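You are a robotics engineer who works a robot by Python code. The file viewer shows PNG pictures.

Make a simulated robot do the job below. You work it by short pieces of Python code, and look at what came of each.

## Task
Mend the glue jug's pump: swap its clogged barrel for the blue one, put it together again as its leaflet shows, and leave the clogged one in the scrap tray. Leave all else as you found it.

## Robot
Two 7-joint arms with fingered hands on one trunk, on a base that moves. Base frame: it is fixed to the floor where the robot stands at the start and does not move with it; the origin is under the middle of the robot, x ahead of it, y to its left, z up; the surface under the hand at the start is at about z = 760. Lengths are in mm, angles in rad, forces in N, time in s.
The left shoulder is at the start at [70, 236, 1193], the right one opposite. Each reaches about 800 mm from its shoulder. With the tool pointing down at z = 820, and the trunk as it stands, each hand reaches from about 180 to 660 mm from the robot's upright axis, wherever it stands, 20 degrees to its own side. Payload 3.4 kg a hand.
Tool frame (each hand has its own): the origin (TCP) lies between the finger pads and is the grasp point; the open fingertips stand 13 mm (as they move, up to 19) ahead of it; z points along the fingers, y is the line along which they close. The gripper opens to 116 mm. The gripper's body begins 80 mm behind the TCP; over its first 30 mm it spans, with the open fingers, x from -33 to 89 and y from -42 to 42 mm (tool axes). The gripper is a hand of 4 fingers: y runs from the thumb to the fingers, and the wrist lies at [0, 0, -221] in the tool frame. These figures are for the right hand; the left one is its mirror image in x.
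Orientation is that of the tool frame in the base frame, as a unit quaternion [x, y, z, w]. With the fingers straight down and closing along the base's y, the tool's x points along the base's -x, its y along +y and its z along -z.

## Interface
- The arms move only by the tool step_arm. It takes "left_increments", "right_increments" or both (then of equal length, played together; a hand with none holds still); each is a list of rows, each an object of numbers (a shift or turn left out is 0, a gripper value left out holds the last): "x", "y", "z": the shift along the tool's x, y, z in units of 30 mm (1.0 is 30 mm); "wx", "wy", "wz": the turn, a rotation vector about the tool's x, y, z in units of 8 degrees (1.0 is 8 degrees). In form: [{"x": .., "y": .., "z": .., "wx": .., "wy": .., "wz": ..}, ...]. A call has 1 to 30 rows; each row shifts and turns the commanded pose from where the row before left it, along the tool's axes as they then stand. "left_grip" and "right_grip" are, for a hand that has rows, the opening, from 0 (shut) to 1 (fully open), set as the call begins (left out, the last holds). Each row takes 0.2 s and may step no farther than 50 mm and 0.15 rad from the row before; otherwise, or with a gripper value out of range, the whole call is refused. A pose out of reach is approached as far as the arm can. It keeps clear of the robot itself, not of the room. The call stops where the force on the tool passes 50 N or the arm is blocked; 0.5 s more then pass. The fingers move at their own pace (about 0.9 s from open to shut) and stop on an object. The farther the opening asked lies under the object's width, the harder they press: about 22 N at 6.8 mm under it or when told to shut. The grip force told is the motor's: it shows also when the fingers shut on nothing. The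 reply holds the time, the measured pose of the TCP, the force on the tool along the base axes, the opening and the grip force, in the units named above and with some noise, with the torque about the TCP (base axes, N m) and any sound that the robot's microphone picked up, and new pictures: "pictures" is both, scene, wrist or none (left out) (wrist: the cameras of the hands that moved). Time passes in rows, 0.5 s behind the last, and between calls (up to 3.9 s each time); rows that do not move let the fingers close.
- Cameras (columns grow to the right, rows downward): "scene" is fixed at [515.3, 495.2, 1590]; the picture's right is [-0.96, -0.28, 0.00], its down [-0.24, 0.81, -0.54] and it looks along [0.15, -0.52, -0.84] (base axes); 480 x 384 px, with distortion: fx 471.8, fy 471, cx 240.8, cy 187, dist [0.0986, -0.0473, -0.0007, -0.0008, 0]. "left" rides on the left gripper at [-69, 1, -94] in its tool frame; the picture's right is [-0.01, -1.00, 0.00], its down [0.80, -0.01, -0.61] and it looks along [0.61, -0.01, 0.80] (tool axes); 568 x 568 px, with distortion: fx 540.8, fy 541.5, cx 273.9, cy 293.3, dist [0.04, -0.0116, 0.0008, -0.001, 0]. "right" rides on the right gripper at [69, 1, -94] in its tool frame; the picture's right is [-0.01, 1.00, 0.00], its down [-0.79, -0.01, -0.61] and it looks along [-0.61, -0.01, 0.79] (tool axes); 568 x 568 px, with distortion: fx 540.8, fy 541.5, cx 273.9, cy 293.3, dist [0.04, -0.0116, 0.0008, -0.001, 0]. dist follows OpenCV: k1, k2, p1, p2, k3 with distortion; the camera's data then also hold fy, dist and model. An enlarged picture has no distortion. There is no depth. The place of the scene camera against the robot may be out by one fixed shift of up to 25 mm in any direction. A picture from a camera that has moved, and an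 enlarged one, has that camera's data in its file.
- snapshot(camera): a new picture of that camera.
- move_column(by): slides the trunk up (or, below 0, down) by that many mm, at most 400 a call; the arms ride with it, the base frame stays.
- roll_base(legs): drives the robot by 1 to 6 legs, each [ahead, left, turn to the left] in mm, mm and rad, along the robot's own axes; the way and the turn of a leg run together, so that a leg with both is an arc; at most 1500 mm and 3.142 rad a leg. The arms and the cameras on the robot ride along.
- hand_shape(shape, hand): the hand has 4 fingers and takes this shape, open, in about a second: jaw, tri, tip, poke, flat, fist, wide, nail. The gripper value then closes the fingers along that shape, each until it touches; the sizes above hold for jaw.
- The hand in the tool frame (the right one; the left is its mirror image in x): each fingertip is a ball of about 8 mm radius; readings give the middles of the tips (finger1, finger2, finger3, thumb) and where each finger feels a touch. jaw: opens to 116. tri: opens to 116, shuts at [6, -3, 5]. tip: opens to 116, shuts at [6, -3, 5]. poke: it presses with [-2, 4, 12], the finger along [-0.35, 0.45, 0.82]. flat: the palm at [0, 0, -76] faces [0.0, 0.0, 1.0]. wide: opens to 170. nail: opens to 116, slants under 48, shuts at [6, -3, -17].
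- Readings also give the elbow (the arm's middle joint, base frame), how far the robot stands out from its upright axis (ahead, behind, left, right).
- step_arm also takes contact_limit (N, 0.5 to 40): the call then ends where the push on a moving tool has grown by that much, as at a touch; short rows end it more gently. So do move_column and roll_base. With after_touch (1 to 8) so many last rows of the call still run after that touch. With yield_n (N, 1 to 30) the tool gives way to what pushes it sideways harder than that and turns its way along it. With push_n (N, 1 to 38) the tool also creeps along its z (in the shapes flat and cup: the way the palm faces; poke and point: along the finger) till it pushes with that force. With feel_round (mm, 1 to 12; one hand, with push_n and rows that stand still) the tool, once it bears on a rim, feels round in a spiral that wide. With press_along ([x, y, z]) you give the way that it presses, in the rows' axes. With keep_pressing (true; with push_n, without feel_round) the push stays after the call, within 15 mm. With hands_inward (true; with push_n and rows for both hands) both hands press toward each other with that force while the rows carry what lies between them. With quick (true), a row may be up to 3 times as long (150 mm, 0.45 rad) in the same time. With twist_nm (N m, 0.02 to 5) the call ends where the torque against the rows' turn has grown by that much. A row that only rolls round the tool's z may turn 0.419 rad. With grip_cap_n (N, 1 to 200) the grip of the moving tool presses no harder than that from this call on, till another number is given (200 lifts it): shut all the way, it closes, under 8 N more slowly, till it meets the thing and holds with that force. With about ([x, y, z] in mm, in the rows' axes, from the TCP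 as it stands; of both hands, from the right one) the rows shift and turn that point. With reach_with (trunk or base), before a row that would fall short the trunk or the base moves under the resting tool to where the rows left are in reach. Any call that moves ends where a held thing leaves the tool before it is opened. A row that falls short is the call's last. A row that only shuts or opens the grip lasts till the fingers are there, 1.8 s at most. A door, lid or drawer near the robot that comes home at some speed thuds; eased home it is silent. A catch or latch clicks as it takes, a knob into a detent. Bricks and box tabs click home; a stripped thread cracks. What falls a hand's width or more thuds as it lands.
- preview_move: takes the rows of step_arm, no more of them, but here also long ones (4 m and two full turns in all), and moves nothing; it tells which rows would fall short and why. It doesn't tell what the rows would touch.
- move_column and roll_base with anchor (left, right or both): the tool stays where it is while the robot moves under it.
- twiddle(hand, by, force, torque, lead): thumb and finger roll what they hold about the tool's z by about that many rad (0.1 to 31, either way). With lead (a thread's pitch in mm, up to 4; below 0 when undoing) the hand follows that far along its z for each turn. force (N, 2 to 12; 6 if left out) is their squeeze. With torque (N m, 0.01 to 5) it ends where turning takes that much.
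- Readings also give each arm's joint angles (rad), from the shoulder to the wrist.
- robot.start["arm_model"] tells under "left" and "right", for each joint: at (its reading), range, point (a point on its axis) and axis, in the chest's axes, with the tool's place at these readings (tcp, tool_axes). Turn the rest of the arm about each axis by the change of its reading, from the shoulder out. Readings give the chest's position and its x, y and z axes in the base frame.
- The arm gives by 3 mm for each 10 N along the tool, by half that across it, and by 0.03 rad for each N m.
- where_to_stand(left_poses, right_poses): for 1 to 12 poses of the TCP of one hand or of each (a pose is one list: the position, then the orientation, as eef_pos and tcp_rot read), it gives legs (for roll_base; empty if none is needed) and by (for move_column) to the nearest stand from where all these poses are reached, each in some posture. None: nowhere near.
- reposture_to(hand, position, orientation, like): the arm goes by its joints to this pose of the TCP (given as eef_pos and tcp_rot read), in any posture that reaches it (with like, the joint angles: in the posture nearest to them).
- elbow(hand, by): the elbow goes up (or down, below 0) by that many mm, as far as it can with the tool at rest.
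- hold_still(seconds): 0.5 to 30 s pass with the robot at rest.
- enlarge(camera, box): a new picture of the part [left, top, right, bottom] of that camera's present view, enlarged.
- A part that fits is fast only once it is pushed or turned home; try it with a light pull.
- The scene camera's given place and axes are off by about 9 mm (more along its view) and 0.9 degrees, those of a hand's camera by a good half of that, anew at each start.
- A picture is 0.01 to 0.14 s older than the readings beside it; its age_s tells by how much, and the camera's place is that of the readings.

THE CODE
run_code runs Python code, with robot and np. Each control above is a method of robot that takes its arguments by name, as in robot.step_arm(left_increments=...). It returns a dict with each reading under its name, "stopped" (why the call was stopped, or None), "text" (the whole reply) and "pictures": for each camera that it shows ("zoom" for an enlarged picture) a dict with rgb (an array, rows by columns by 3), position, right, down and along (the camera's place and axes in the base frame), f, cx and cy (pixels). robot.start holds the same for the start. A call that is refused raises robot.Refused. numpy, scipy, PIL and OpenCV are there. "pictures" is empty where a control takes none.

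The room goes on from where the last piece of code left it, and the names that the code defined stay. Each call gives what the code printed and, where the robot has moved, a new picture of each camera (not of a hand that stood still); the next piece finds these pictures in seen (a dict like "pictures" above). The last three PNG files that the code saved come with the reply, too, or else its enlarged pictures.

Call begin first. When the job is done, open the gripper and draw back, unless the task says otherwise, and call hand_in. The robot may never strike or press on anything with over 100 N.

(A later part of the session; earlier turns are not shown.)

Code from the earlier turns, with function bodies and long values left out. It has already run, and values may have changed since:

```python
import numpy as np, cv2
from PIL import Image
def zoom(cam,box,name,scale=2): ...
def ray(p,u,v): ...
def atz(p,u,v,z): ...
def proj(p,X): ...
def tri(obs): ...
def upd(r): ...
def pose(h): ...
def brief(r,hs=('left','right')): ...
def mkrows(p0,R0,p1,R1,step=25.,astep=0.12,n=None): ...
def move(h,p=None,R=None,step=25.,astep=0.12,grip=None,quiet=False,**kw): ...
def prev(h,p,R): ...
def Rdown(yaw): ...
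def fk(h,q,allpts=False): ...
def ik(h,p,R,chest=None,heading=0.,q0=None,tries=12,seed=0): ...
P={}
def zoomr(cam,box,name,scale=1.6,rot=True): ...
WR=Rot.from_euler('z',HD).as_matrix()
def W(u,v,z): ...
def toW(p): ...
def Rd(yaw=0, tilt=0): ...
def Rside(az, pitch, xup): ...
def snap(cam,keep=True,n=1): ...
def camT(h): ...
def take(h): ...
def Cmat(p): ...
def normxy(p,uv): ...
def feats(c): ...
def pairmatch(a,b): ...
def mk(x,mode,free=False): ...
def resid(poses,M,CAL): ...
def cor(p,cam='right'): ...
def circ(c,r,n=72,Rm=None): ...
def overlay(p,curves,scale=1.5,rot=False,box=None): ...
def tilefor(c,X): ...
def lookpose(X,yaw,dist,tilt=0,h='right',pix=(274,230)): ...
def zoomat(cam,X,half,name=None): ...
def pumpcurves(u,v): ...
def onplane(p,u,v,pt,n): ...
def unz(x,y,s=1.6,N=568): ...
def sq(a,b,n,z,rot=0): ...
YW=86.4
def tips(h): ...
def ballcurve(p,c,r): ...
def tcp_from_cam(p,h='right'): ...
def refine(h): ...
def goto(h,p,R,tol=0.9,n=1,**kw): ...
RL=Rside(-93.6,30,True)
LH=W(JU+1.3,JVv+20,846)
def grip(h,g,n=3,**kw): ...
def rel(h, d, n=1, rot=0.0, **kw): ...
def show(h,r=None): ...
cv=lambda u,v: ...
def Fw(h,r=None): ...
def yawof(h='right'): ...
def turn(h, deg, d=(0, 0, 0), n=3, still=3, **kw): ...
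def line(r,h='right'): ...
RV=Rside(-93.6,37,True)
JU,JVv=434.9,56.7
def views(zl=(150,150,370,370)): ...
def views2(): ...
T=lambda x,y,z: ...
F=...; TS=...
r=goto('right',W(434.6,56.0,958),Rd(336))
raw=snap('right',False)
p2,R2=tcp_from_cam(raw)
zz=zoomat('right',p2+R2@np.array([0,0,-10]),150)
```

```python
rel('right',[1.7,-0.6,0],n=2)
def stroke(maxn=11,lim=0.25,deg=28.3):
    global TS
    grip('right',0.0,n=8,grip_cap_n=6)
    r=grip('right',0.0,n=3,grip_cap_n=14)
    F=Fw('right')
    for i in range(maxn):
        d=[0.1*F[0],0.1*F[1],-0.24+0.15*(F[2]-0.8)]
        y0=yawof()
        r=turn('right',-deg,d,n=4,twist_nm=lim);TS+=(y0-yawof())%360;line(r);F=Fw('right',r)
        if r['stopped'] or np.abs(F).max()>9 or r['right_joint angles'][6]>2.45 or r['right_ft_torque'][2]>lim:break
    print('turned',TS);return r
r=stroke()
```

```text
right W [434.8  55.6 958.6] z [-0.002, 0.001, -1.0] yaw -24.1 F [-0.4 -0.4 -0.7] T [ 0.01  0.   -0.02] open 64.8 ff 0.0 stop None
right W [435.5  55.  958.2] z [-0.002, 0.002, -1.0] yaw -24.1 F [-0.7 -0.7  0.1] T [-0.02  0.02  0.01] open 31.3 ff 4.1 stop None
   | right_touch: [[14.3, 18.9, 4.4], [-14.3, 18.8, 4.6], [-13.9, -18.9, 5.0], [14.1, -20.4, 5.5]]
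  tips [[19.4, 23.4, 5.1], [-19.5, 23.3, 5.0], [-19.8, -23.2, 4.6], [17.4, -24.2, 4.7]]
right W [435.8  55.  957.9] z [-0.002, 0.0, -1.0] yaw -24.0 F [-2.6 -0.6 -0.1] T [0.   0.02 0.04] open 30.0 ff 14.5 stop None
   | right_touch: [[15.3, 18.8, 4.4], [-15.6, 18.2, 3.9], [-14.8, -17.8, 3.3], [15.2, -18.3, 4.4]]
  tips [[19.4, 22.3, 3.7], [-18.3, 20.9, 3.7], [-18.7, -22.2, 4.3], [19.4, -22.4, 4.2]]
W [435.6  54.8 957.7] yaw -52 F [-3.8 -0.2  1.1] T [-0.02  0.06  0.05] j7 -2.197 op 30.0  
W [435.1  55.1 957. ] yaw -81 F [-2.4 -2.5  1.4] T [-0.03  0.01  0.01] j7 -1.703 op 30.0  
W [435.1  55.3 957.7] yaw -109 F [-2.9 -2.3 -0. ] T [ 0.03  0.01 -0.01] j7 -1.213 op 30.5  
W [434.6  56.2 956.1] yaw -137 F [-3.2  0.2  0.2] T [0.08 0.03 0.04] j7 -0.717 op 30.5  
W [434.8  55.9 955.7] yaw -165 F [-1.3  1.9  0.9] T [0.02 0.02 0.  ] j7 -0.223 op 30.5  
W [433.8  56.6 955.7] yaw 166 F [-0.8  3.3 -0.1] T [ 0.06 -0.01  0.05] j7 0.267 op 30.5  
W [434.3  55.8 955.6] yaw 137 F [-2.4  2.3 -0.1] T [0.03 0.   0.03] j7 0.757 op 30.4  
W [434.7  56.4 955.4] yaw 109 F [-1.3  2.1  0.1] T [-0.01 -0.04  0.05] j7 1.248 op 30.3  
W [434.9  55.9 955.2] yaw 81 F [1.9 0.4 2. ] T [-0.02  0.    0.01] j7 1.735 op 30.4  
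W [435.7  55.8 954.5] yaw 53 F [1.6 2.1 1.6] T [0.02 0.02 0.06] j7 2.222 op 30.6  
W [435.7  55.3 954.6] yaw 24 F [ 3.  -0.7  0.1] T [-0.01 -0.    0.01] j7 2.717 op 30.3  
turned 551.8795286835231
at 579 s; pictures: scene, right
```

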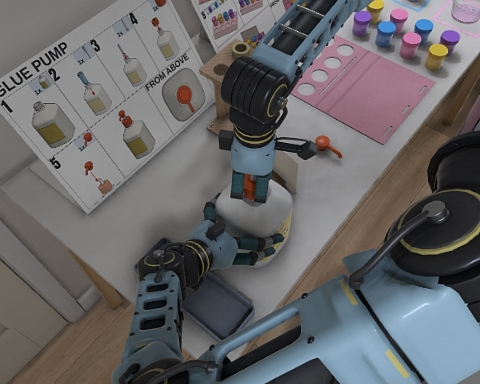

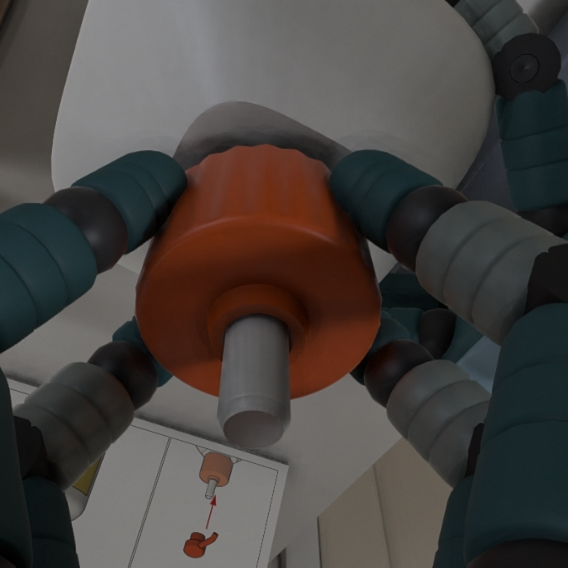

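```python
def rewind(z):
    grip('right',0.55,n=4)
    r=turn('right',(336-yawof())%360,[0,0,0],n=18,still=0);line(r)
    r=goto('right',W(435.0,55.6,z),Rd(336))
rewind(955)
r=stroke()
```

```text
right W [435.8  55.8 954. ] z [0.004, 0.001, -1.0] yaw 24.4 F [ 0.8 -0.2 -0.4] T [-0.02 -0.01 -0.01] open 64.1 ff 0.0 stop None
  tips [[19.6, 40.7, 4.2], [-19.1, 40.0, 4.2], [-18.9, -40.1, 3.6], [18.7, -40.8, 4.8]]
W [436.2  56.3 955.1] yaw -24 F [-0.6 -0.1 -0.7] T [-0.03  0.01 -0.02] j7 -2.695 op 64.0  
right W [434.4  56.2 955.3] z [0.003, 0.002, -1.0] yaw -23.9 F [-0.5 -0.3 -0.3] T [-0.02 -0.02  0.  ] open 64.0 ff 0.0 stop None
right W [434.8  55.7 953.3] z [0.004, 0.006, -1.0] yaw -24.0 F [-0.3  0.1  0.2] T [-0.01  0.01  0.01] open 31.0 ff 4.0 stop None
   | right_touch: [[14.1, 20.1, 3.3], [-14.0, 18.9, 3.8], [-13.5, -19.1, 3.3], [15.0, -17.6, 5.5]]
  tips [[19.3, 23.8, 3.7], [-19.6, 23.9, 4.0], [-19.2, -23.9, 4.5], [18.9, -22.3, 4.8]]
right W [434.7  55.9 953. ] z [0.004, 0.004, -1.0] yaw -24.0 F [ 0.4  0.6 -0.2] T [ 0.04 -0.01  0.03] open 30.7 ff 9.9 stop None
   | right_touch: [[13.9, 18.5, 4.3], [-14.2, 19.2, 3.3], [-15.1, -18.6, 3.3], [15.4, -17.8, 4.7]]
  tips [[19.4, 23.1, 4.0], [-18.9, 22.8, 3.6], [-18.7, -23.0, 4.3], [18.0, -21.7, 4.2]]
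W [434.1  55.2 953.7] yaw -52 F [ 3.6  1.2 -0. ] T [ 0.03 -0.03  0.03] j7 -2.182 op 29.6  
W [434.2  55.4 953.3] yaw -81 F [ 2.5 -0.5 -0.4] T [-0.01 -0.08  0.03] j7 -1.7 op 29.6  
W [435.   55.3 953.4] yaw -109 F [ 2.8 -0.9  0.5] T [ 0.01 -0.01  0.04] j7 -1.203 op 30.3  
W [434.4  55.8 953. ] yaw -137 F [ 2.6 -0.1  0.2] T [-0.01  0.02  0.01] j7 -0.712 op 30.3  
W [434.8  55.2 953.3] yaw -165 F [0.4 1.1 1.8] T [0.02 0.01 0.07] j7 -0.222 op 30.2  
W [434.7  55.1 953.6] yaw 166 F [ 3.4  0.7 -0. ] T [ 0.08 -0.01  0.02] j7 0.271 op 30.3  
W [435.1  55.6 952.9] yaw 138 F [0.2 1.5 0. ] T [0.   0.   0.03] j7 0.759 op 30.1  
W [434.6  54.9 952.8] yaw 109 F [-1.7  1.  -0.1] T [-0.01  0.03  0.04] j7 1.243 op 29.5  
W [435.1  54.9 952. ] yaw 81 F [-1.3 -2.3  0.1] T [-0.03  0.02  0.04] j7 1.735 op 29.8  
W [435.2  54.9 952.4] yaw 53 F [0.  1.6 0.3] T [ 0.03 -0.01 -0.02] j7 2.217 op 30.3  
W [433.9  55.7 951.9] yaw 24 F [-0.8 -1.3  1.5] T [-0.06  0.02  0.06] j7 2.697 op 30.3  
turned 863.3919232514481
at 610 s; pictures: scene, right
```

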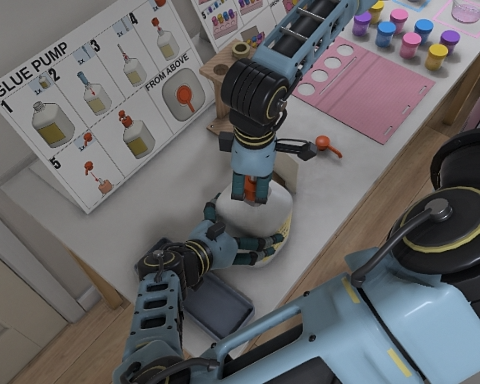

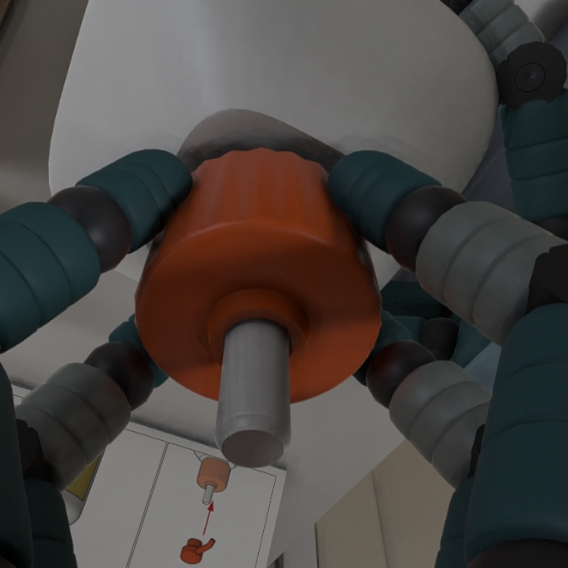

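```python
rewind(952.5)
r=stroke(maxn=21,lim=0.14,deg=14)
```

```text
right W [434.8  55.7 952.3] z [0.0, 0.0, -1.0] yaw 24.4 F [-0.5 -0.4  0.4] T [0.01 0.01 0.02] open 63.6 ff 0.0 stop None
  tips [[18.6, 40.2, 4.6], [-20.0, 38.9, 3.9], [-19.2, -39.6, 3.6], [19.0, -39.8, 5.8]]
W [434.2  56.1 952.1] yaw -24 F [-0.3 -0.  -0.1] T [ 0.01  0.01 -0.02] j7 -2.688 op 63.6  
right W [433.6  55.6 953.4] z [0.004, 0.001, -1.0] yaw -24.3 F [-0.1 -0.   0.3] T [ 0.02  0.01 -0.01] open 63.6 ff 0.0 stop None
right W [433.   54.7 952.8] z [0.004, 0.002, -1.0] yaw -24.4 F [-0.5 -0.7  0. ] T [0.02 0.02 0.04] open 30.6 ff 5.8 stop None
   | right_touch: [[15.2, 18.5, 4.3], [-14.7, 19.5, 3.8], [-15.6, -18.1, 4.4], [14.8, -18.4, 4.1]]
  tips [[19.1, 22.9, 4.0], [-19.3, 22.6, 3.4], [-18.9, -23.2, 3.5], [18.9, -22.2, 4.2]]
right W [433.   54.7 952.6] z [0.004, 0.002, -1.0] yaw -24.4 F [-0.8 -0.9  0.1] T [-0.01 -0.   -0.01] open 29.8 ff 14.5 stop None
   | right_touch: [[15.3, 18.3, 4.7], [-15.0, 17.5, 4.1], [-16.1, -19.1, 3.9], [16.0, -16.5, 4.1]]
  tips [[18.4, 21.8, 4.2], [-19.0, 21.8, 4.1], [-19.0, -23.1, 3.5], [19.1, -21.0, 4.1]]
W [433.5  55.2 952.8] yaw -38 F [-3.6 -1.4  0.5] T [-0.04 -0.03 -0.03] j7 -2.438 op 29.8  
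W [434.8  56.  952.8] yaw -52 F [-3.1 -1.4 -0. ] T [-0.03 -0.    0.01] j7 -2.204 op 29.3  
W [434.   55.1 952.4] yaw -66 F [-0.4  1.   1.3] T [-0.    0.06  0.06] j7 -1.958 op 29.3  
W [433.9  55.6 952.5] yaw -80 F [0.5 2.9 2. ] T [ 0.02 -0.02  0.  ] j7 -1.717 op 29.3  
W [434.1  56.3 951.3] yaw -94 F [0.4 1.9 2. ] T [0.01 0.05 0.05] j7 -1.463 op 29.4  
W [434.8  56.  951.5] yaw -108 F [ 2.2 -0.9  0.1] T [-0.01  0.01  0.03] j7 -1.229 op 29.3  
W [434.4  56.5 951.6] yaw -122 F [0.9 1.5 1.6] T [-0.    0.04  0.04] j7 -0.983 op 29.3  
W [435.1  56.1 951.2] yaw -136 F [-0.2 -1.3  1.6] T [-0.   -0.02  0.01] j7 -0.745 op 29.3  
W [434.5  56.8 951.2] yaw -150 F [ 2.1 -1.3  1.4] T [0.02 0.01 0.06] j7 -0.501 op 29.3  
W [436.1  56.4 951.4] yaw -164 F [0.3 1.4 1.7] T [0.01 0.01 0.  ] j7 -0.25 op 29.4  
W [436.2  56.3 950.7] yaw -178 F [ 2.3 -0.9  1.9] T [ 0.   -0.01  0.06] j7 -0.014 op 29.3  
W [436.4  55.1 951.3] yaw 168 F [ 1.9 -0.5  2.1] T [-0.01 -0.    0.03] j7 0.23 op 29.3  
W [436.   55.6 950.9] yaw 154 F [ 2.3 -1.  -0.2] T [-0.01 -0.    0.02] j7 0.473 op 29.3  
W [436.3  55.3 950.1] yaw 140 F [-1.8 -1.6  0.9] T [0.04 0.04 0.05] j7 0.71 op 29.0  
W [435.4  54.8 950.8] yaw 126 F [-2.2 -0.8  1. ] T [0.02 0.04 0.09] j7 0.955 op 29.0  
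W [435.4  54.5 951. ] yaw 112 F [-0.8 -2.4  1.3] T [-0.04  0.04  0.05] j7 1.201 op 29.0  
W [435.4  54.8 950.1] yaw 98 F [ 1.5 -1.9  1.3] T [-0.04 -0.03  0.03] j7 1.445 op 29.0  
W [435.6  54.3 950. ] yaw 84 F [-2.5 -0.9  1.8] T [-0.    0.01  0.03] j7 1.677 op 29.0  
W [434.9  53.9 950. ] yaw 70 F [ 1.6 -1.5  1.9] T [0.02 0.02 0.03] j7 1.922 op 29.0  
W [434.5  54.3 950. ] yaw 56 F [-0.9 -3.   2.3] T [-0.02 -0.01  0.1 ] j7 2.164 op 29.0  
W [433.9  54.2 950.8] yaw 43 F [-0.3  0.7  0.9] T [ 0.06 -0.01  0.16] j7 2.393 op 28.9 stopped in row 6 (right hand): the torque grew by the amount asked; the commanded pose is now the measured one 
turned 1156.531761256355
at 664 s; pictures: scene, right
```

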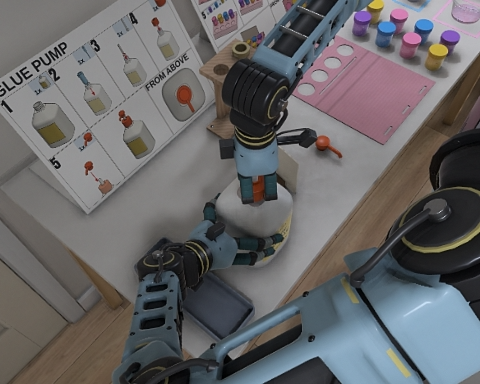

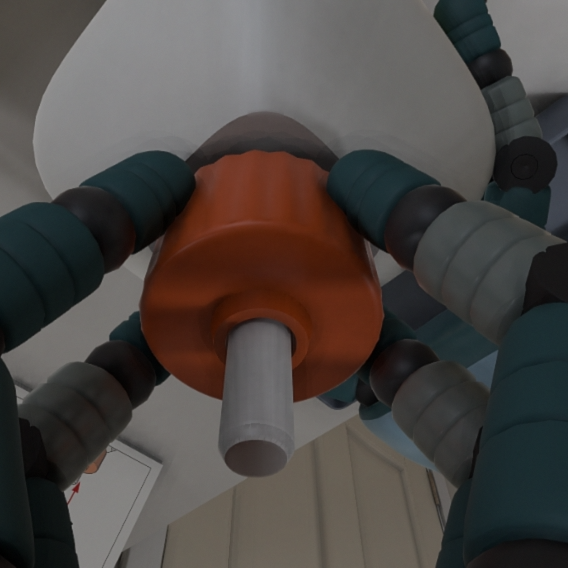

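```python
grip('right',0.55,n=4)
r=turn('right',80,n=6,still=0);line(r)
r=goto('right',W(435.1,55.4,950.5),Rd(123))
grip('right',0.0,n=8,grip_cap_n=6)
r=grip('right',0.0,n=3,grip_cap_n=22)
F=Fw('right');im0=snap('right',False)['rgb']
for i in range(12):
    r=turn('right',-5,[0.08*F[0],0.08*F[1],-0.04],n=3);line(r);F=Fw('right',r)
    print('    left T',WR.T@r['left_ft_torque'])
    if r['stopped'] or r['right_ft_torque'][2]>0.5:break
im1=snap('right',False)['rgb']
Image.fromarray(np.hstack([im0,im1])).save('a.png')
```

```text
right W [433.5  54.1 949.7] z [0.0, -0.004, -1.0] yaw 42.2 F [ 0.2  0.7 -0.3] T [-0.04 -0.01  0.01] open 63.5 ff 0.1 stop None
  tips [[18.8, 39.9, 5.1], [-18.7, 40.1, 5.4], [-18.4, -39.9, 4.9], [18.8, -39.6, 5.8]]
W [433.9  54.9 950.2] yaw 122 F [-0.1  0.1  0.7] T [ 0.02 -0.02  0.  ] j7 1.026 op 63.5  
right W [434.5  55.6 950. ] z [0.003, 0.005, -1.0] yaw 123.1 F [ 0.2 -0.3  0.8] T [-0.01  0.01  0.  ] open 63.5 ff 0.1 stop None
right W [434.5  55.1 949.3] z [0.002, 0.006, -1.0] yaw 123.1 F [0.5 0.1 0.1] T [0.   0.02 0.04] open 30.8 ff 5.9 stop None
   | right_touch: [[14.9, 18.5, 4.7], [-14.4, 19.0, 5.0], [-15.2, -19.0, 4.5], [15.2, -19.2, 3.8]]
  tips [[18.6, 22.9, 5.3], [-18.2, 24.1, 4.9], [-19.2, -23.1, 5.0], [19.0, -22.5, 4.1]]
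right W [435.1  55.4 949.1] z [0.002, 0.006, -1.0] yaw 122.9 F [ 0.5  0.4 -0.1] T [-0.02  0.05 -0.09] open 30.4 ff 22.1 stop None
   | right_touch: [[15.0, 18.5, 3.7], [-14.0, 19.9, 3.9], [-15.1, -18.2, 3.5], [15.7, -17.8, 2.4]]
  tips [[19.0, 21.0, 3.8], [-19.2, 22.3, 4.6], [-18.7, -22.3, 3.9], [19.1, -20.7, 2.4]]
W [435.2  55.3 949.9] yaw 119 F [-2.   1.3 -0.3] T [ 0.05 -0.01  0.27] j7 1.075 op 30.0  
    left T [ 0.03 -0.01 -0.11]
W [435.5  55.3 949.6] yaw 114 F [-1.   2.  -0.4] T [-0.    0.01  0.34] j7 1.169 op 30.2  
    left T [ 0.01  0.   -0.22]
W [435.2  55.1 949.7] yaw 109 F [-2.5 -1.2 -0.1] T [-0.03 -0.    0.43] j7 1.251 op 29.4  
    left T [ 0.04  0.   -0.23]
W [435.5  54.5 949.3] yaw 104 F [ 0.5 -0.1 -0.4] T [ 0.03 -0.03  0.54] j7 1.335 op 29.4  
    left T [ 0.03 -0.01 -0.39]
at 681 s; pictures: scene, right, a.png
```

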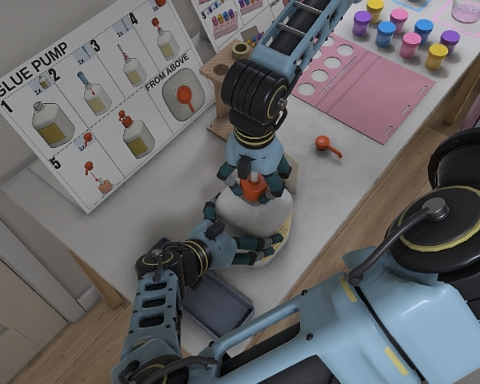

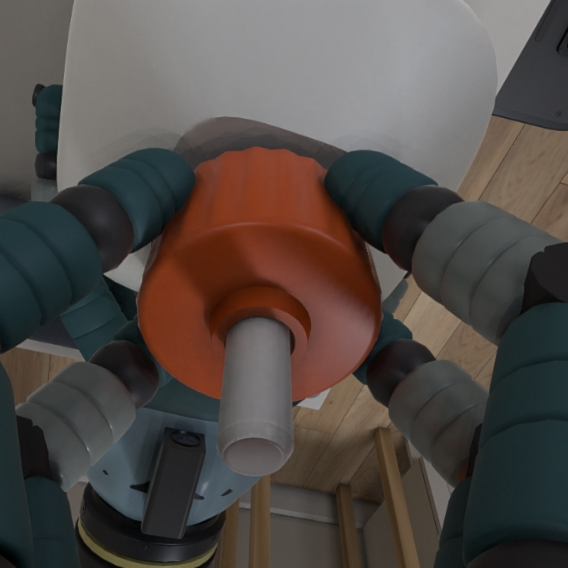

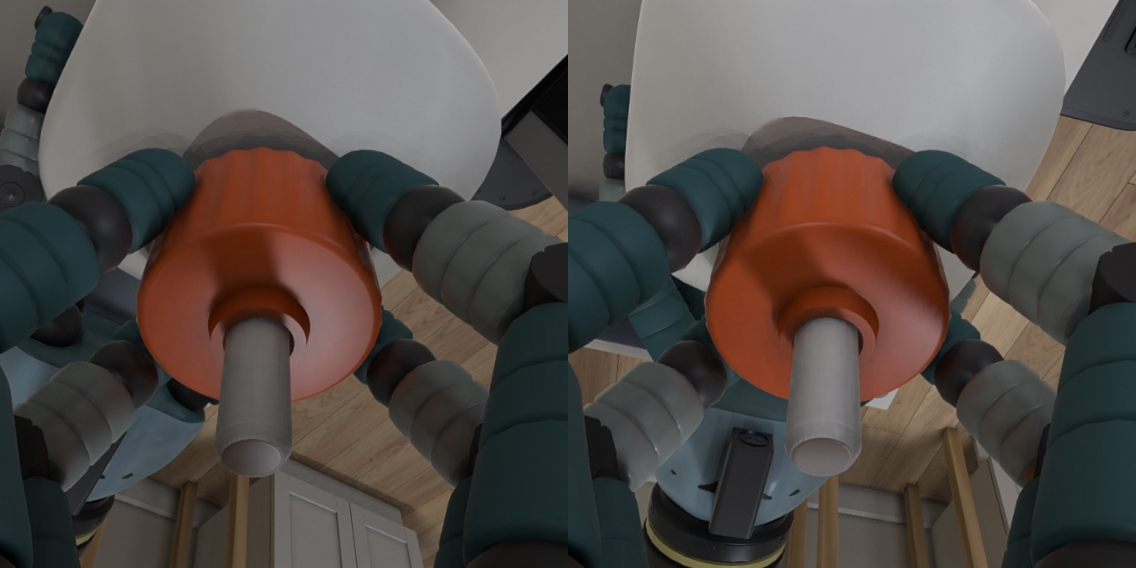

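```python
r=turn('right',-3,[0,0,0],n=3);line(r);print('    left T',WR.T@r['left_ft_torque'])
grip('right',0.55,n=4)
r=rel('right',[0,0,90],n=8,contact_limit=4)
grip('left',0.0,n=2,grip_cap_n=4)
grip('left',1.0,n=5)
r=goto('left',LH-RL[:,2]*120,RL,n=0,step=12)
r=goto('left',W(444,200,985),RV)
r=goto('right',W(JU,JVv,1050),Rd(YW))
P['z_l_collar']=zoomr('left',[150,150,370,370],'a.png')
z1=zoomat('right',W(JU,JVv,980),110)
Image.fromarray(overlay(z1,[circ(W(JU,JVv,996),4.8),circ(W(JU,JVv,971.5),9)],1.5)).save('b.png')
```

```text
W [435.7  54.6 949.5] yaw 101 F [-0.4 -4.2 -0.1] T [-0.02 -0.01  0.61] j7 1.386 op 29.3  
    left T [ 0.03  0.   -0.46]
right W [435.3  53.9 946.4] z [0.004, 0.002, -1.0] yaw 100.1 F [ 0.2 -0.  -0.2] T [-0.    0.01  0.03] open 63.7 ff 0.1 stop None
  tips [[18.8, 39.8, 3.3], [-17.7, 39.3, 4.7], [-18.8, -40.1, 4.5], [19.4, -40.1, 4.0]]
right W [ 435.2   54.4 1039.9] z [0.005, 0.003, -1.0] yaw 100.2 F [-0.3  0.1 -0.4] T [-0.03  0.01 -0.03] open 63.7 ff 0.0 stop None
left W [436.2  81.2 848.9] z [-0.053, -0.862, -0.504] yaw 85.5 F [ 0.3  2.3 -0.2] T [-0.   -0.05 -0.04] open 117.5 ff 4.9 stop None
   | left_touch: [[-17.8, 58.0, 6.4], [19.9, 56.9, -15.1], [19.8, -57.3, -14.8], [-18.2, -57.1, 7.5]]
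  tips [[-19.4, 63.7, 6.0], [19.0, 68.4, 1.7], [19.4, -69.5, 2.5], [-18.9, -62.2, 6.2]]
left W [436.2  80.7 849.1] z [-0.053, -0.863, -0.502] yaw 85.7 F [ 0.   0.5 -0.4] T [0.   0.02 0.02] open 169.9 ff 0.2 stop None
  tips [[-18.6, 94.4, -12.6], [19.5, 93.4, -14.3], [18.9, -93.9, -13.3], [-19.4, -94.4, -14.7]]
left W [444.8 181.9 905.8] z [-0.054, -0.863, -0.502] yaw 85.7 F [-0.7  0.4 -0.4] T [0.01 0.   0.02] open 169.9 ff 0.0 stop None
left W [444.2 200.3 985.2] z [-0.057, -0.795, -0.604] yaw 86.4 F [ 0.2 -1.   1. ] T [-0.02  0.    0.02] open 169.9 ff 0.0 stop None
right W [ 434.5   57.7 1049.6] z [-0.002, 0.008, -1.0] yaw 86.8 F [-0.3 -0.3 -0.2] T [ 0.01 -0.03 -0.02] open 63.7 ff 0.0 stop None
at 700 s; pictures: scene, right, left, a.png, b.png
```

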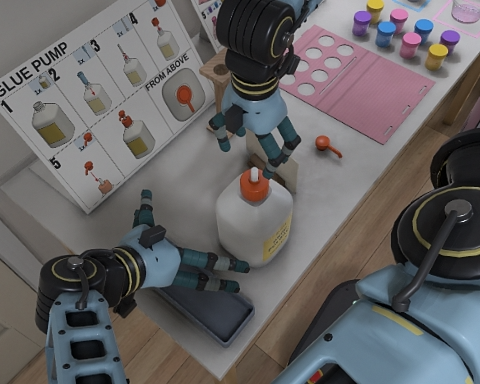

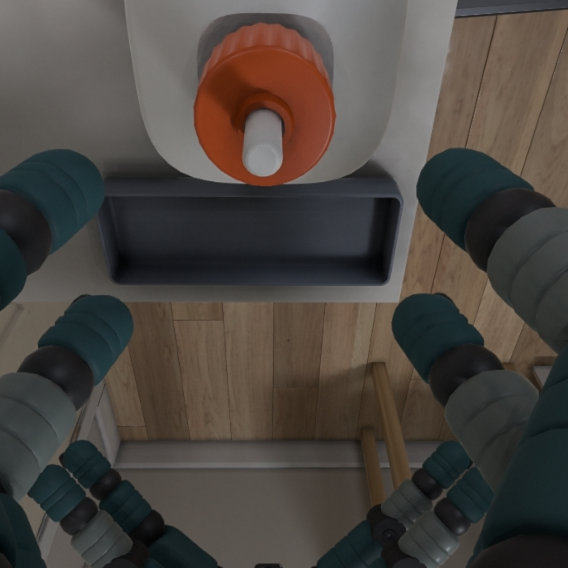

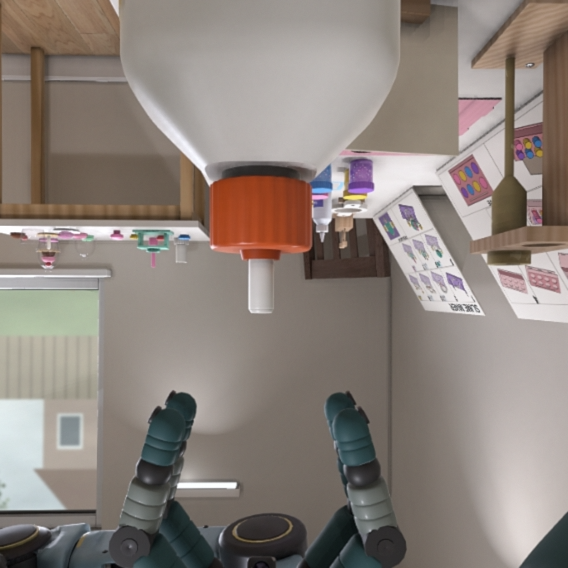

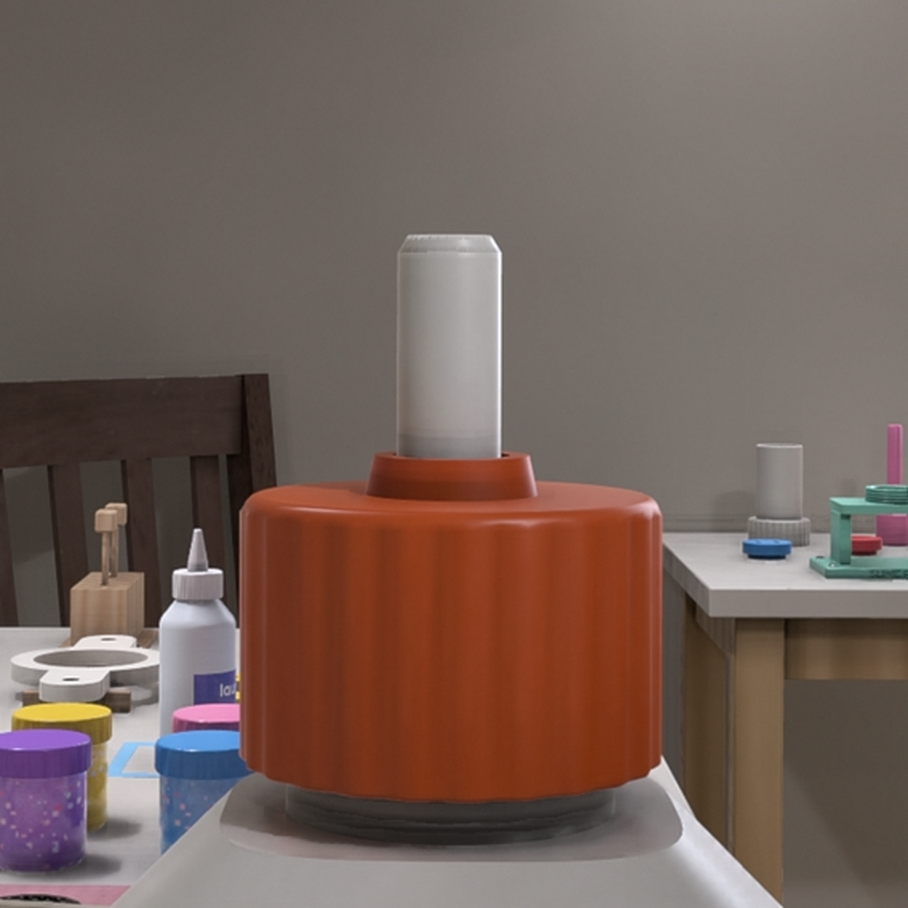

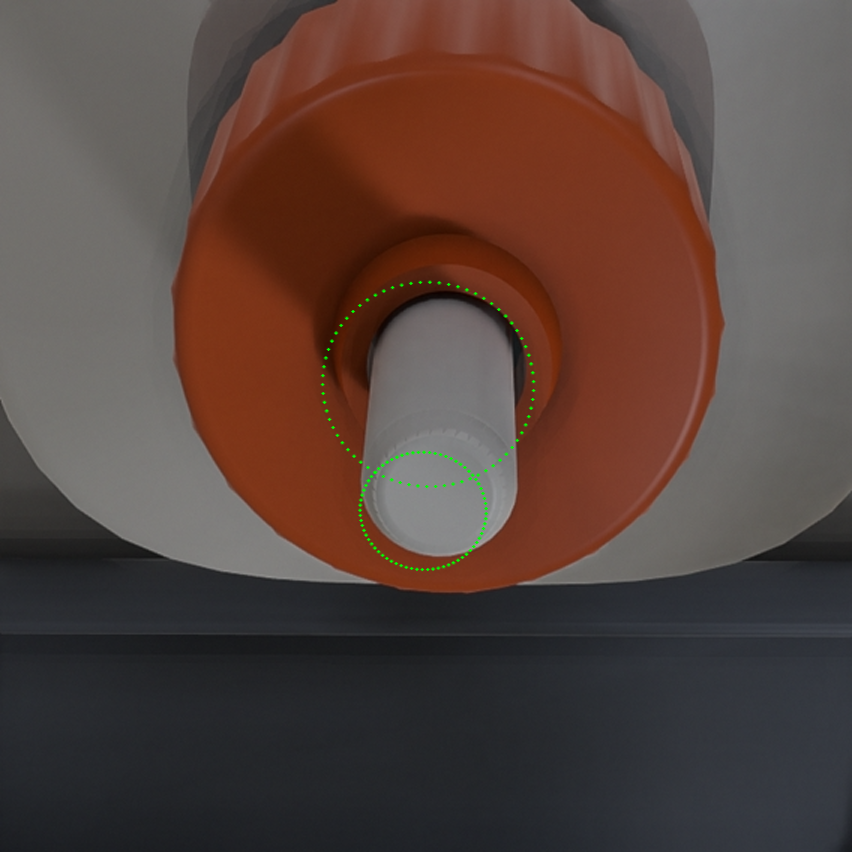

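```python
r=goto('right',W(430,-215,1050),Rd(YW),n=0,grip=0.42)
r=turn('right',90,n=7,still=0);line(r)
print(ik('right',W(417,-216,783),Rd(176.4),tries=3)[:1])
r=goto('right',W(425,-216,850),Rd(176.4))
print(r['right_joint angles'])
z1=zoomat('right',W(425,-216,785),150);P['z_head']=z1
hc=toW(atz(P['headtab'],249,149,784));print(hc)
Image.fromarray(overlay(z1,[circ(W(*hc),15.7)],1.5)).save('a.png')
```

```text
right W [ 428.2 -216.1 1050.2] z [-0.0, -0.001, -1.0] yaw 86.2 F [-0.1  0.1  0.3] T [ 0.03  0.01 -0.02] open 47.7 ff 0.1 stop None
W [ 428.5 -215.1 1051.2] yaw 176 F [0.2 0.4 0.5] T [ 0.03  0.02 -0.02] j7 -0.279 op 47.7  
[]
right W [ 423.4 -215.8  851.4] z [0.002, -0.0, -1.0] yaw 176.1 F [-0.1  0.1  0. ] T [0.01 0.01 0.02] open 47.7 ff 0.0 stop None
[1.127, 0.915, -1.831, 1.995, -2.114, 1.154, -0.269]
[ 435.36 -220.15  784.  ]
at 708 s; pictures: scene, right, a.png
```

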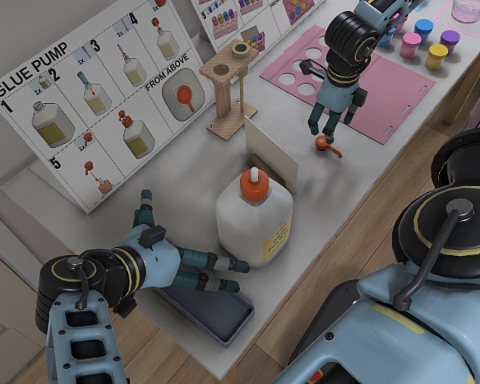

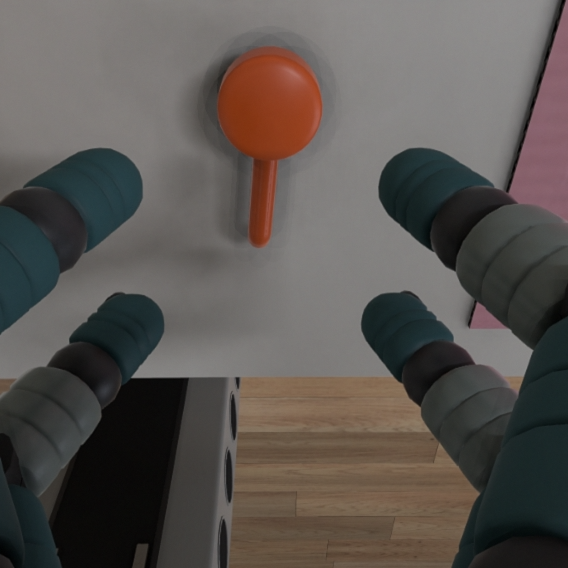

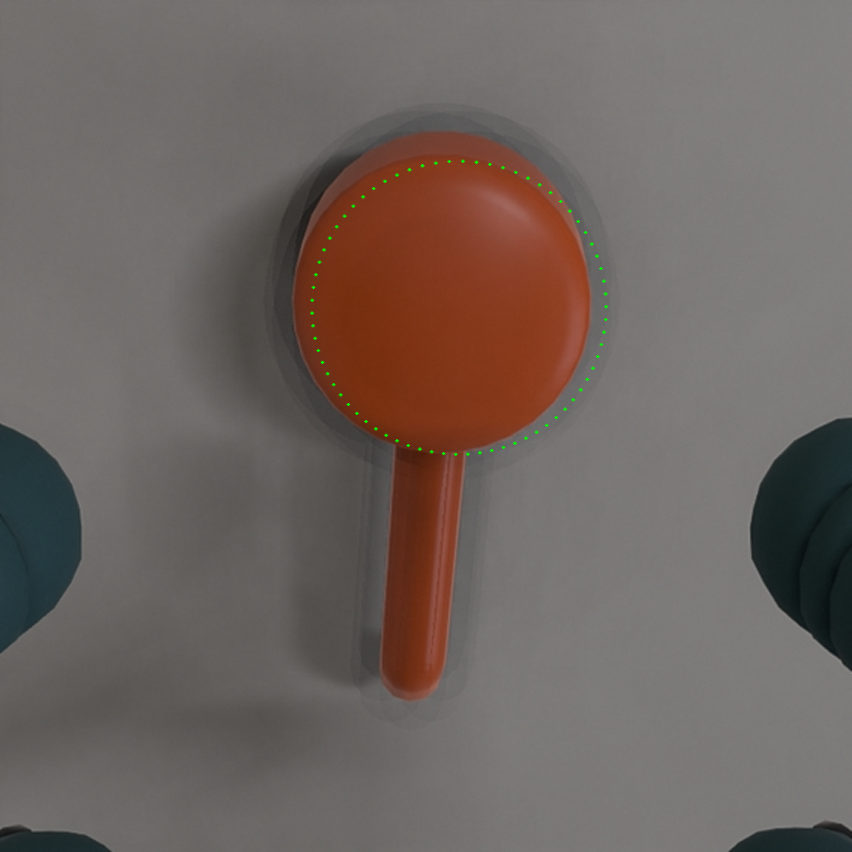

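```python
z1=P['z_head']
hc=toW(atz(z1,442/1.5,302/1.5,784));sp=toW(atz(z1,414/1.5,650/1.5,779));print(hc,sp)
az=np.degrees(np.arctan2(sp[1]-hc[1],sp[0]-hc[0]));print(az)
RH=Rd(az)   # tool -x points along the spout
tgt=W(hc[0],hc[1],783.5)-19*RH[:,0]
prev('right',tgt,RH)
r=goto('right',tgt+[0,0,30],RH,n=0)
r=goto('right',tgt,RH,contact_limit=3,step=8)
raw=snap('right',False);pc=cor(raw);p2,R2=tcp_from_cam(raw)
zz=zoomat('right',p2+R2@np.array([5,0,0]),170)
Image.fromarray(overlay(zz,[circ(p2+R2@np.array([19,0,p2[2]-784]),15.7),np.array([p2+R2@np.array([x,0,p2[2]-779]) for x in range(-30,5,2)])],1.5)).save('a.png')
```

```text
[ 436.94 -218.51  784.  ] [ 391.4  -211.31  779.  ]
171.0095590689776
every row is in reach
right fingertips at the last pose, as now bent (base frame): [[520.0, -200.0, 778.0], [487.0, -182.0, 778.0], [517.0, -126.0, 778.0], [550.0, -144.0, 778.0]]
right W [ 419.5 -215.4  812.7] z [-0.001, -0.002, -1.0] yaw 171.3 F [ 0.6 -0.2 -0.7] T [ 0.02  0.04 -0.01] open 47.7 ff 0.1 stop None
right W [ 417.5 -216.1  784.5] z [0.002, 0.002, -1.0] yaw 170.9 F [-0.   0.1 -0.9] T [ 0.03 -0.01  0.02] open 47.7 ff 0.1 stop None
at 711 s; pictures: scene, right, a.png
```

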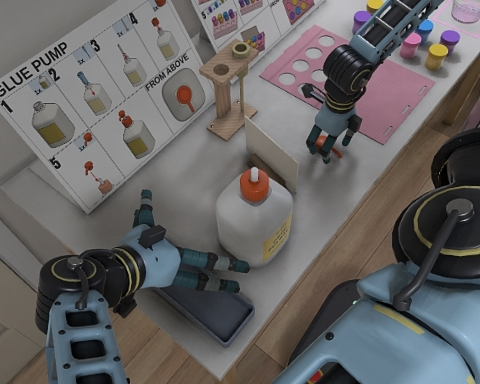

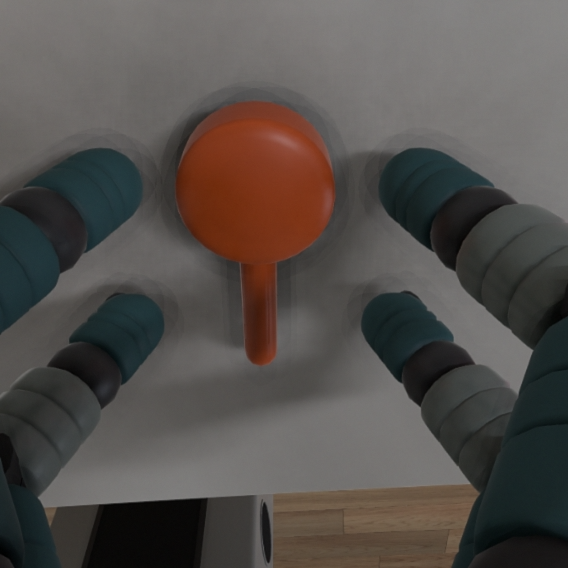

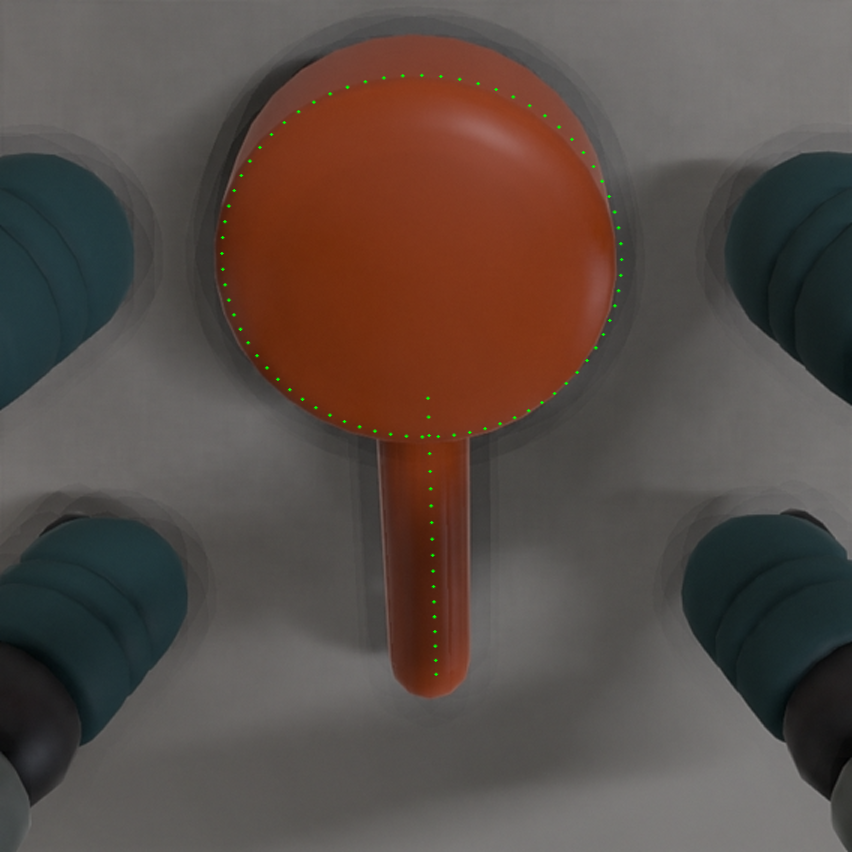

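```python
rel('right',[0,0.4,-1.6],n=2)
r=grip('right',0.0,n=9,grip_cap_n=5)
im0=snap('right',False)['rgb']
r=grip('right',0.0,n=3,grip_cap_n=10)
r=rel('right',[0,0,20],n=5)
im1=snap('right',False)['rgb']
Image.fromarray(np.hstack([im0,im1])).save('a.png')
zs=zoomat('scene',W(425,-215,800),40);Image.fromarray(zs['rgb']).resize((960,768),Image.LANCZOS).save('b.png')
```

```text
right W [ 418.8 -215.9  782.1] z [0.003, 0.002, -1.0] yaw 170.8 F [-0.  -0.5  0.2] T [ 0.03 -0.01 -0.01] open 47.7 ff 0.1 stop None
right W [ 418.4 -215.2  781.1] z [0.002, 0.002, -1.0] yaw 170.8 F [-0.1 -0.1  0.1] T [-0.01 -0.    0.  ] open 20.1 ff 5.1 stop None
   | right_touch: [[17.6, 17.1, 4.6], [-18.2, 4.1, 3.6], [-19.3, -4.2, 4.3], [19.1, -15.4, 4.1]]
  tips [[18.9, 22.8, 5.1], [-19.1, 10.0, 4.2], [-19.4, -11.1, 5.0], [18.4, -20.6, 4.7]]
right W [ 418.4 -215.2  781.1] z [0.002, 0.002, -1.0] yaw 170.8 F [ 0.2 -0.2 -0. ] T [0.01 0.01 0.01] open 19.5 ff 9.3 stop None
   | right_touch: [[18.1, 16.6, 4.6], [-17.6, 4.5, 2.2], [-19.1, -4.3, 3.3], [18.5, -15.3, 3.8]]
  tips [[18.9, 22.8, 5.1], [-19.5, 9.6, 4.0], [-19.5, -9.4, 4.2], [18.9, -20.1, 4.4]]
right W [ 416.9 -214.4  801. ] z [0.003, 0.003, -1.0] yaw 170.8 F [ 0.4 -0.6  0.1] T [-0.02 -0.02  0.  ] open 19.5 ff 10.2 stop None
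   | right_touch: [[17.2, 16.3, 5.0], [-18.3, 3.8, 3.0], [-18.8, -3.9, 2.8], [18.7, -14.7, 3.4]]
at 716 s; pictures: scene, right, a.png, b.png
```

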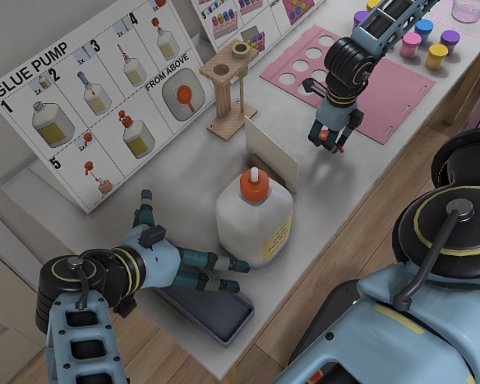

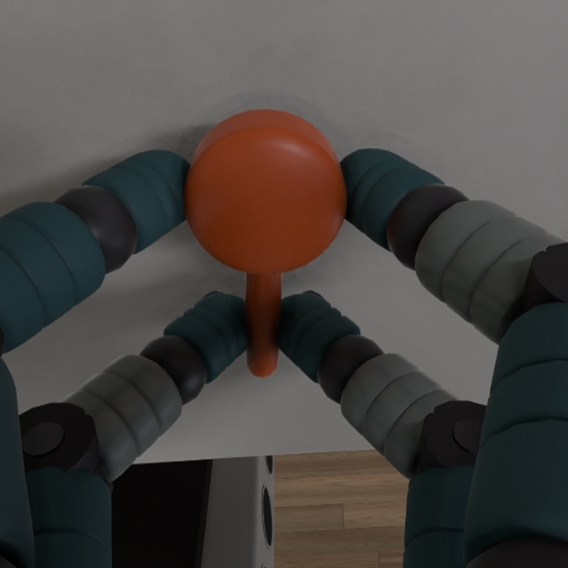

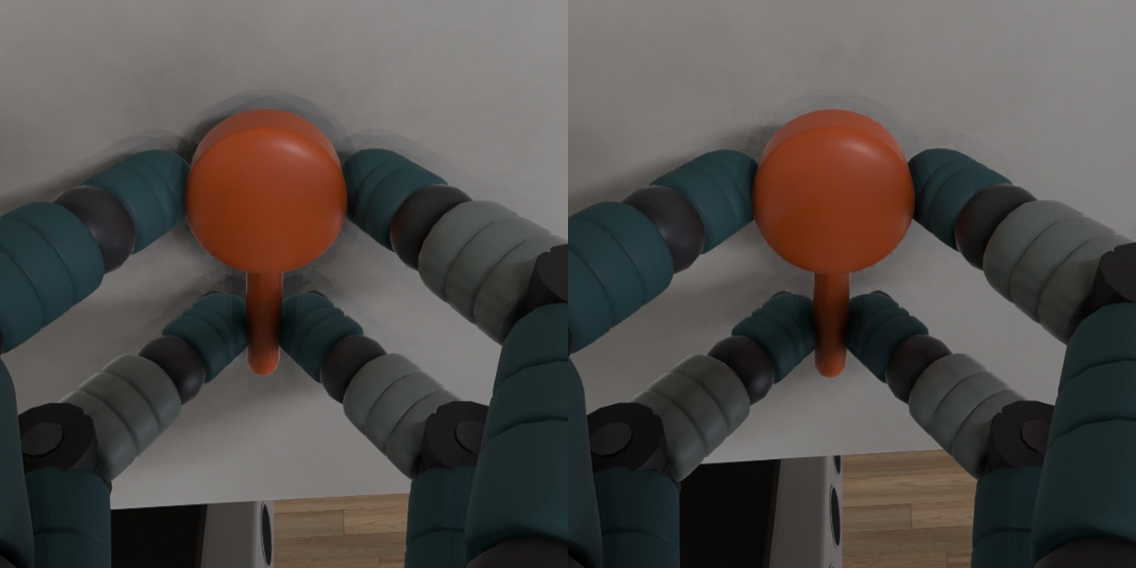

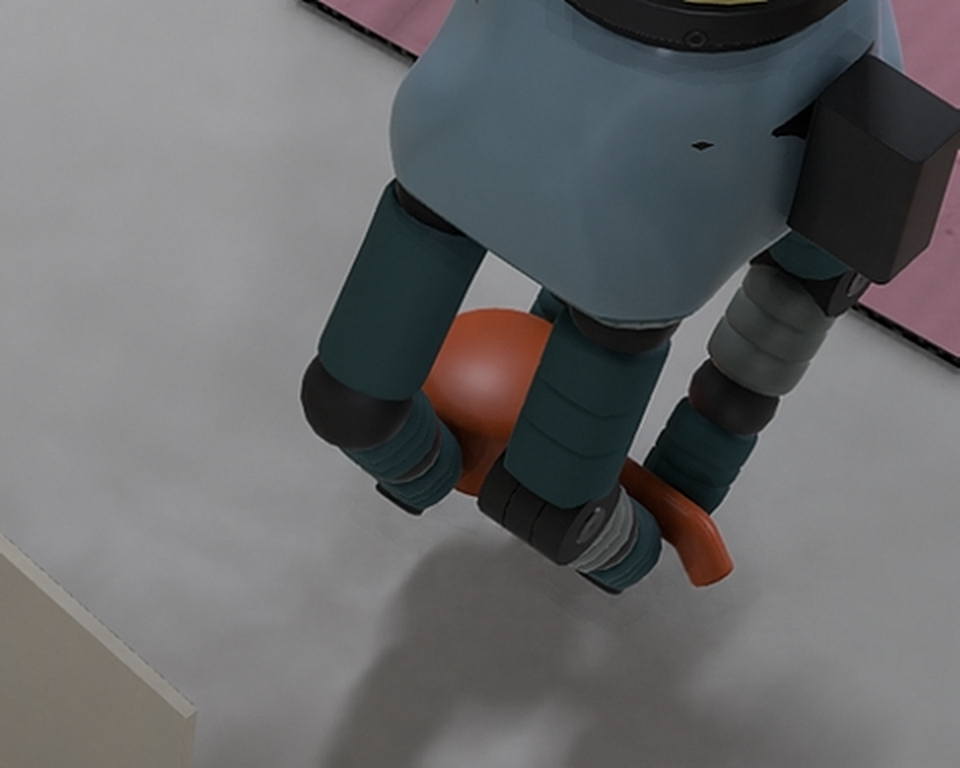

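```python
RH=Rd(178.2)
ROD=np.array([434.0,55.3,996])
off=RH@np.array([18.3,1.2,0])
r=goto('right',W(420,-215,1060),RH,n=0)
r=goto('right',W(ROD[0],ROD[1],1060)-off,RH,n=0)
r=goto('right',W(ROD[0],ROD[1],1022)-off,RH,contact_limit=2.5,step=8)
def views3():
    a=zoomr('left',[170,235,350,415],'a.png')
    b=cor(robot.enlarge(camera='scene',box=[229,150,279,190])['pictures']['zoom'],'scene')
    Image.fromarray(b['rgb']).resize((960,768),Image.LANCZOS).save('b.png')
    c=zoomat('right',W(ROD[0],ROD[1],1000),130)
    Image.fromarray(c['rgb']).resize((852,852),Image.LANCZOS).save('c.png')
    return a,b,c
vv=views3()
```

```text
right W [ 421.8 -214.  1059.6] z [-0.001, -0.007, -1.0] yaw 178.4 F [ 0.2 -0.3  0.3] T [-0.06  0.01 -0.03] open 19.5 ff 10.3 stop None
   | right_touch: [[17.4, 17.0, 4.4], [-18.2, 4.0, 2.3], [-19.2, -3.7, 2.2], [18.4, -15.2, 2.9]]
right W [ 414.7   56.8 1059.7] z [-0.004, -0.003, -1.0] yaw 178.4 F [-0.7  0.7  0.3] T [-0.05 -0.05  0.03] open 19.5 ff 9.9 stop None
   | right_touch: [[17.1, 17.4, 4.2], [-18.2, 4.2, 2.4], [-19.5, -4.2, 2.6], [18.9, -15.6, 3.9]]
right W [ 416.4   57.3 1021.4] z [-0.006, 0.004, -1.0] yaw 178.4 F [-0.3 -0.3 -0.2] T [ 0.02 -0.    0.  ] open 19.7 ff 9.6 stop None
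   | right_touch: [[16.9, 16.7, 3.8], [-18.9, 4.5, 2.0], [-18.7, -3.8, 2.2], [18.4, -15.4, 3.8]]
at 725 s; pictures: scene, right, a.png, b.png, c.png
```

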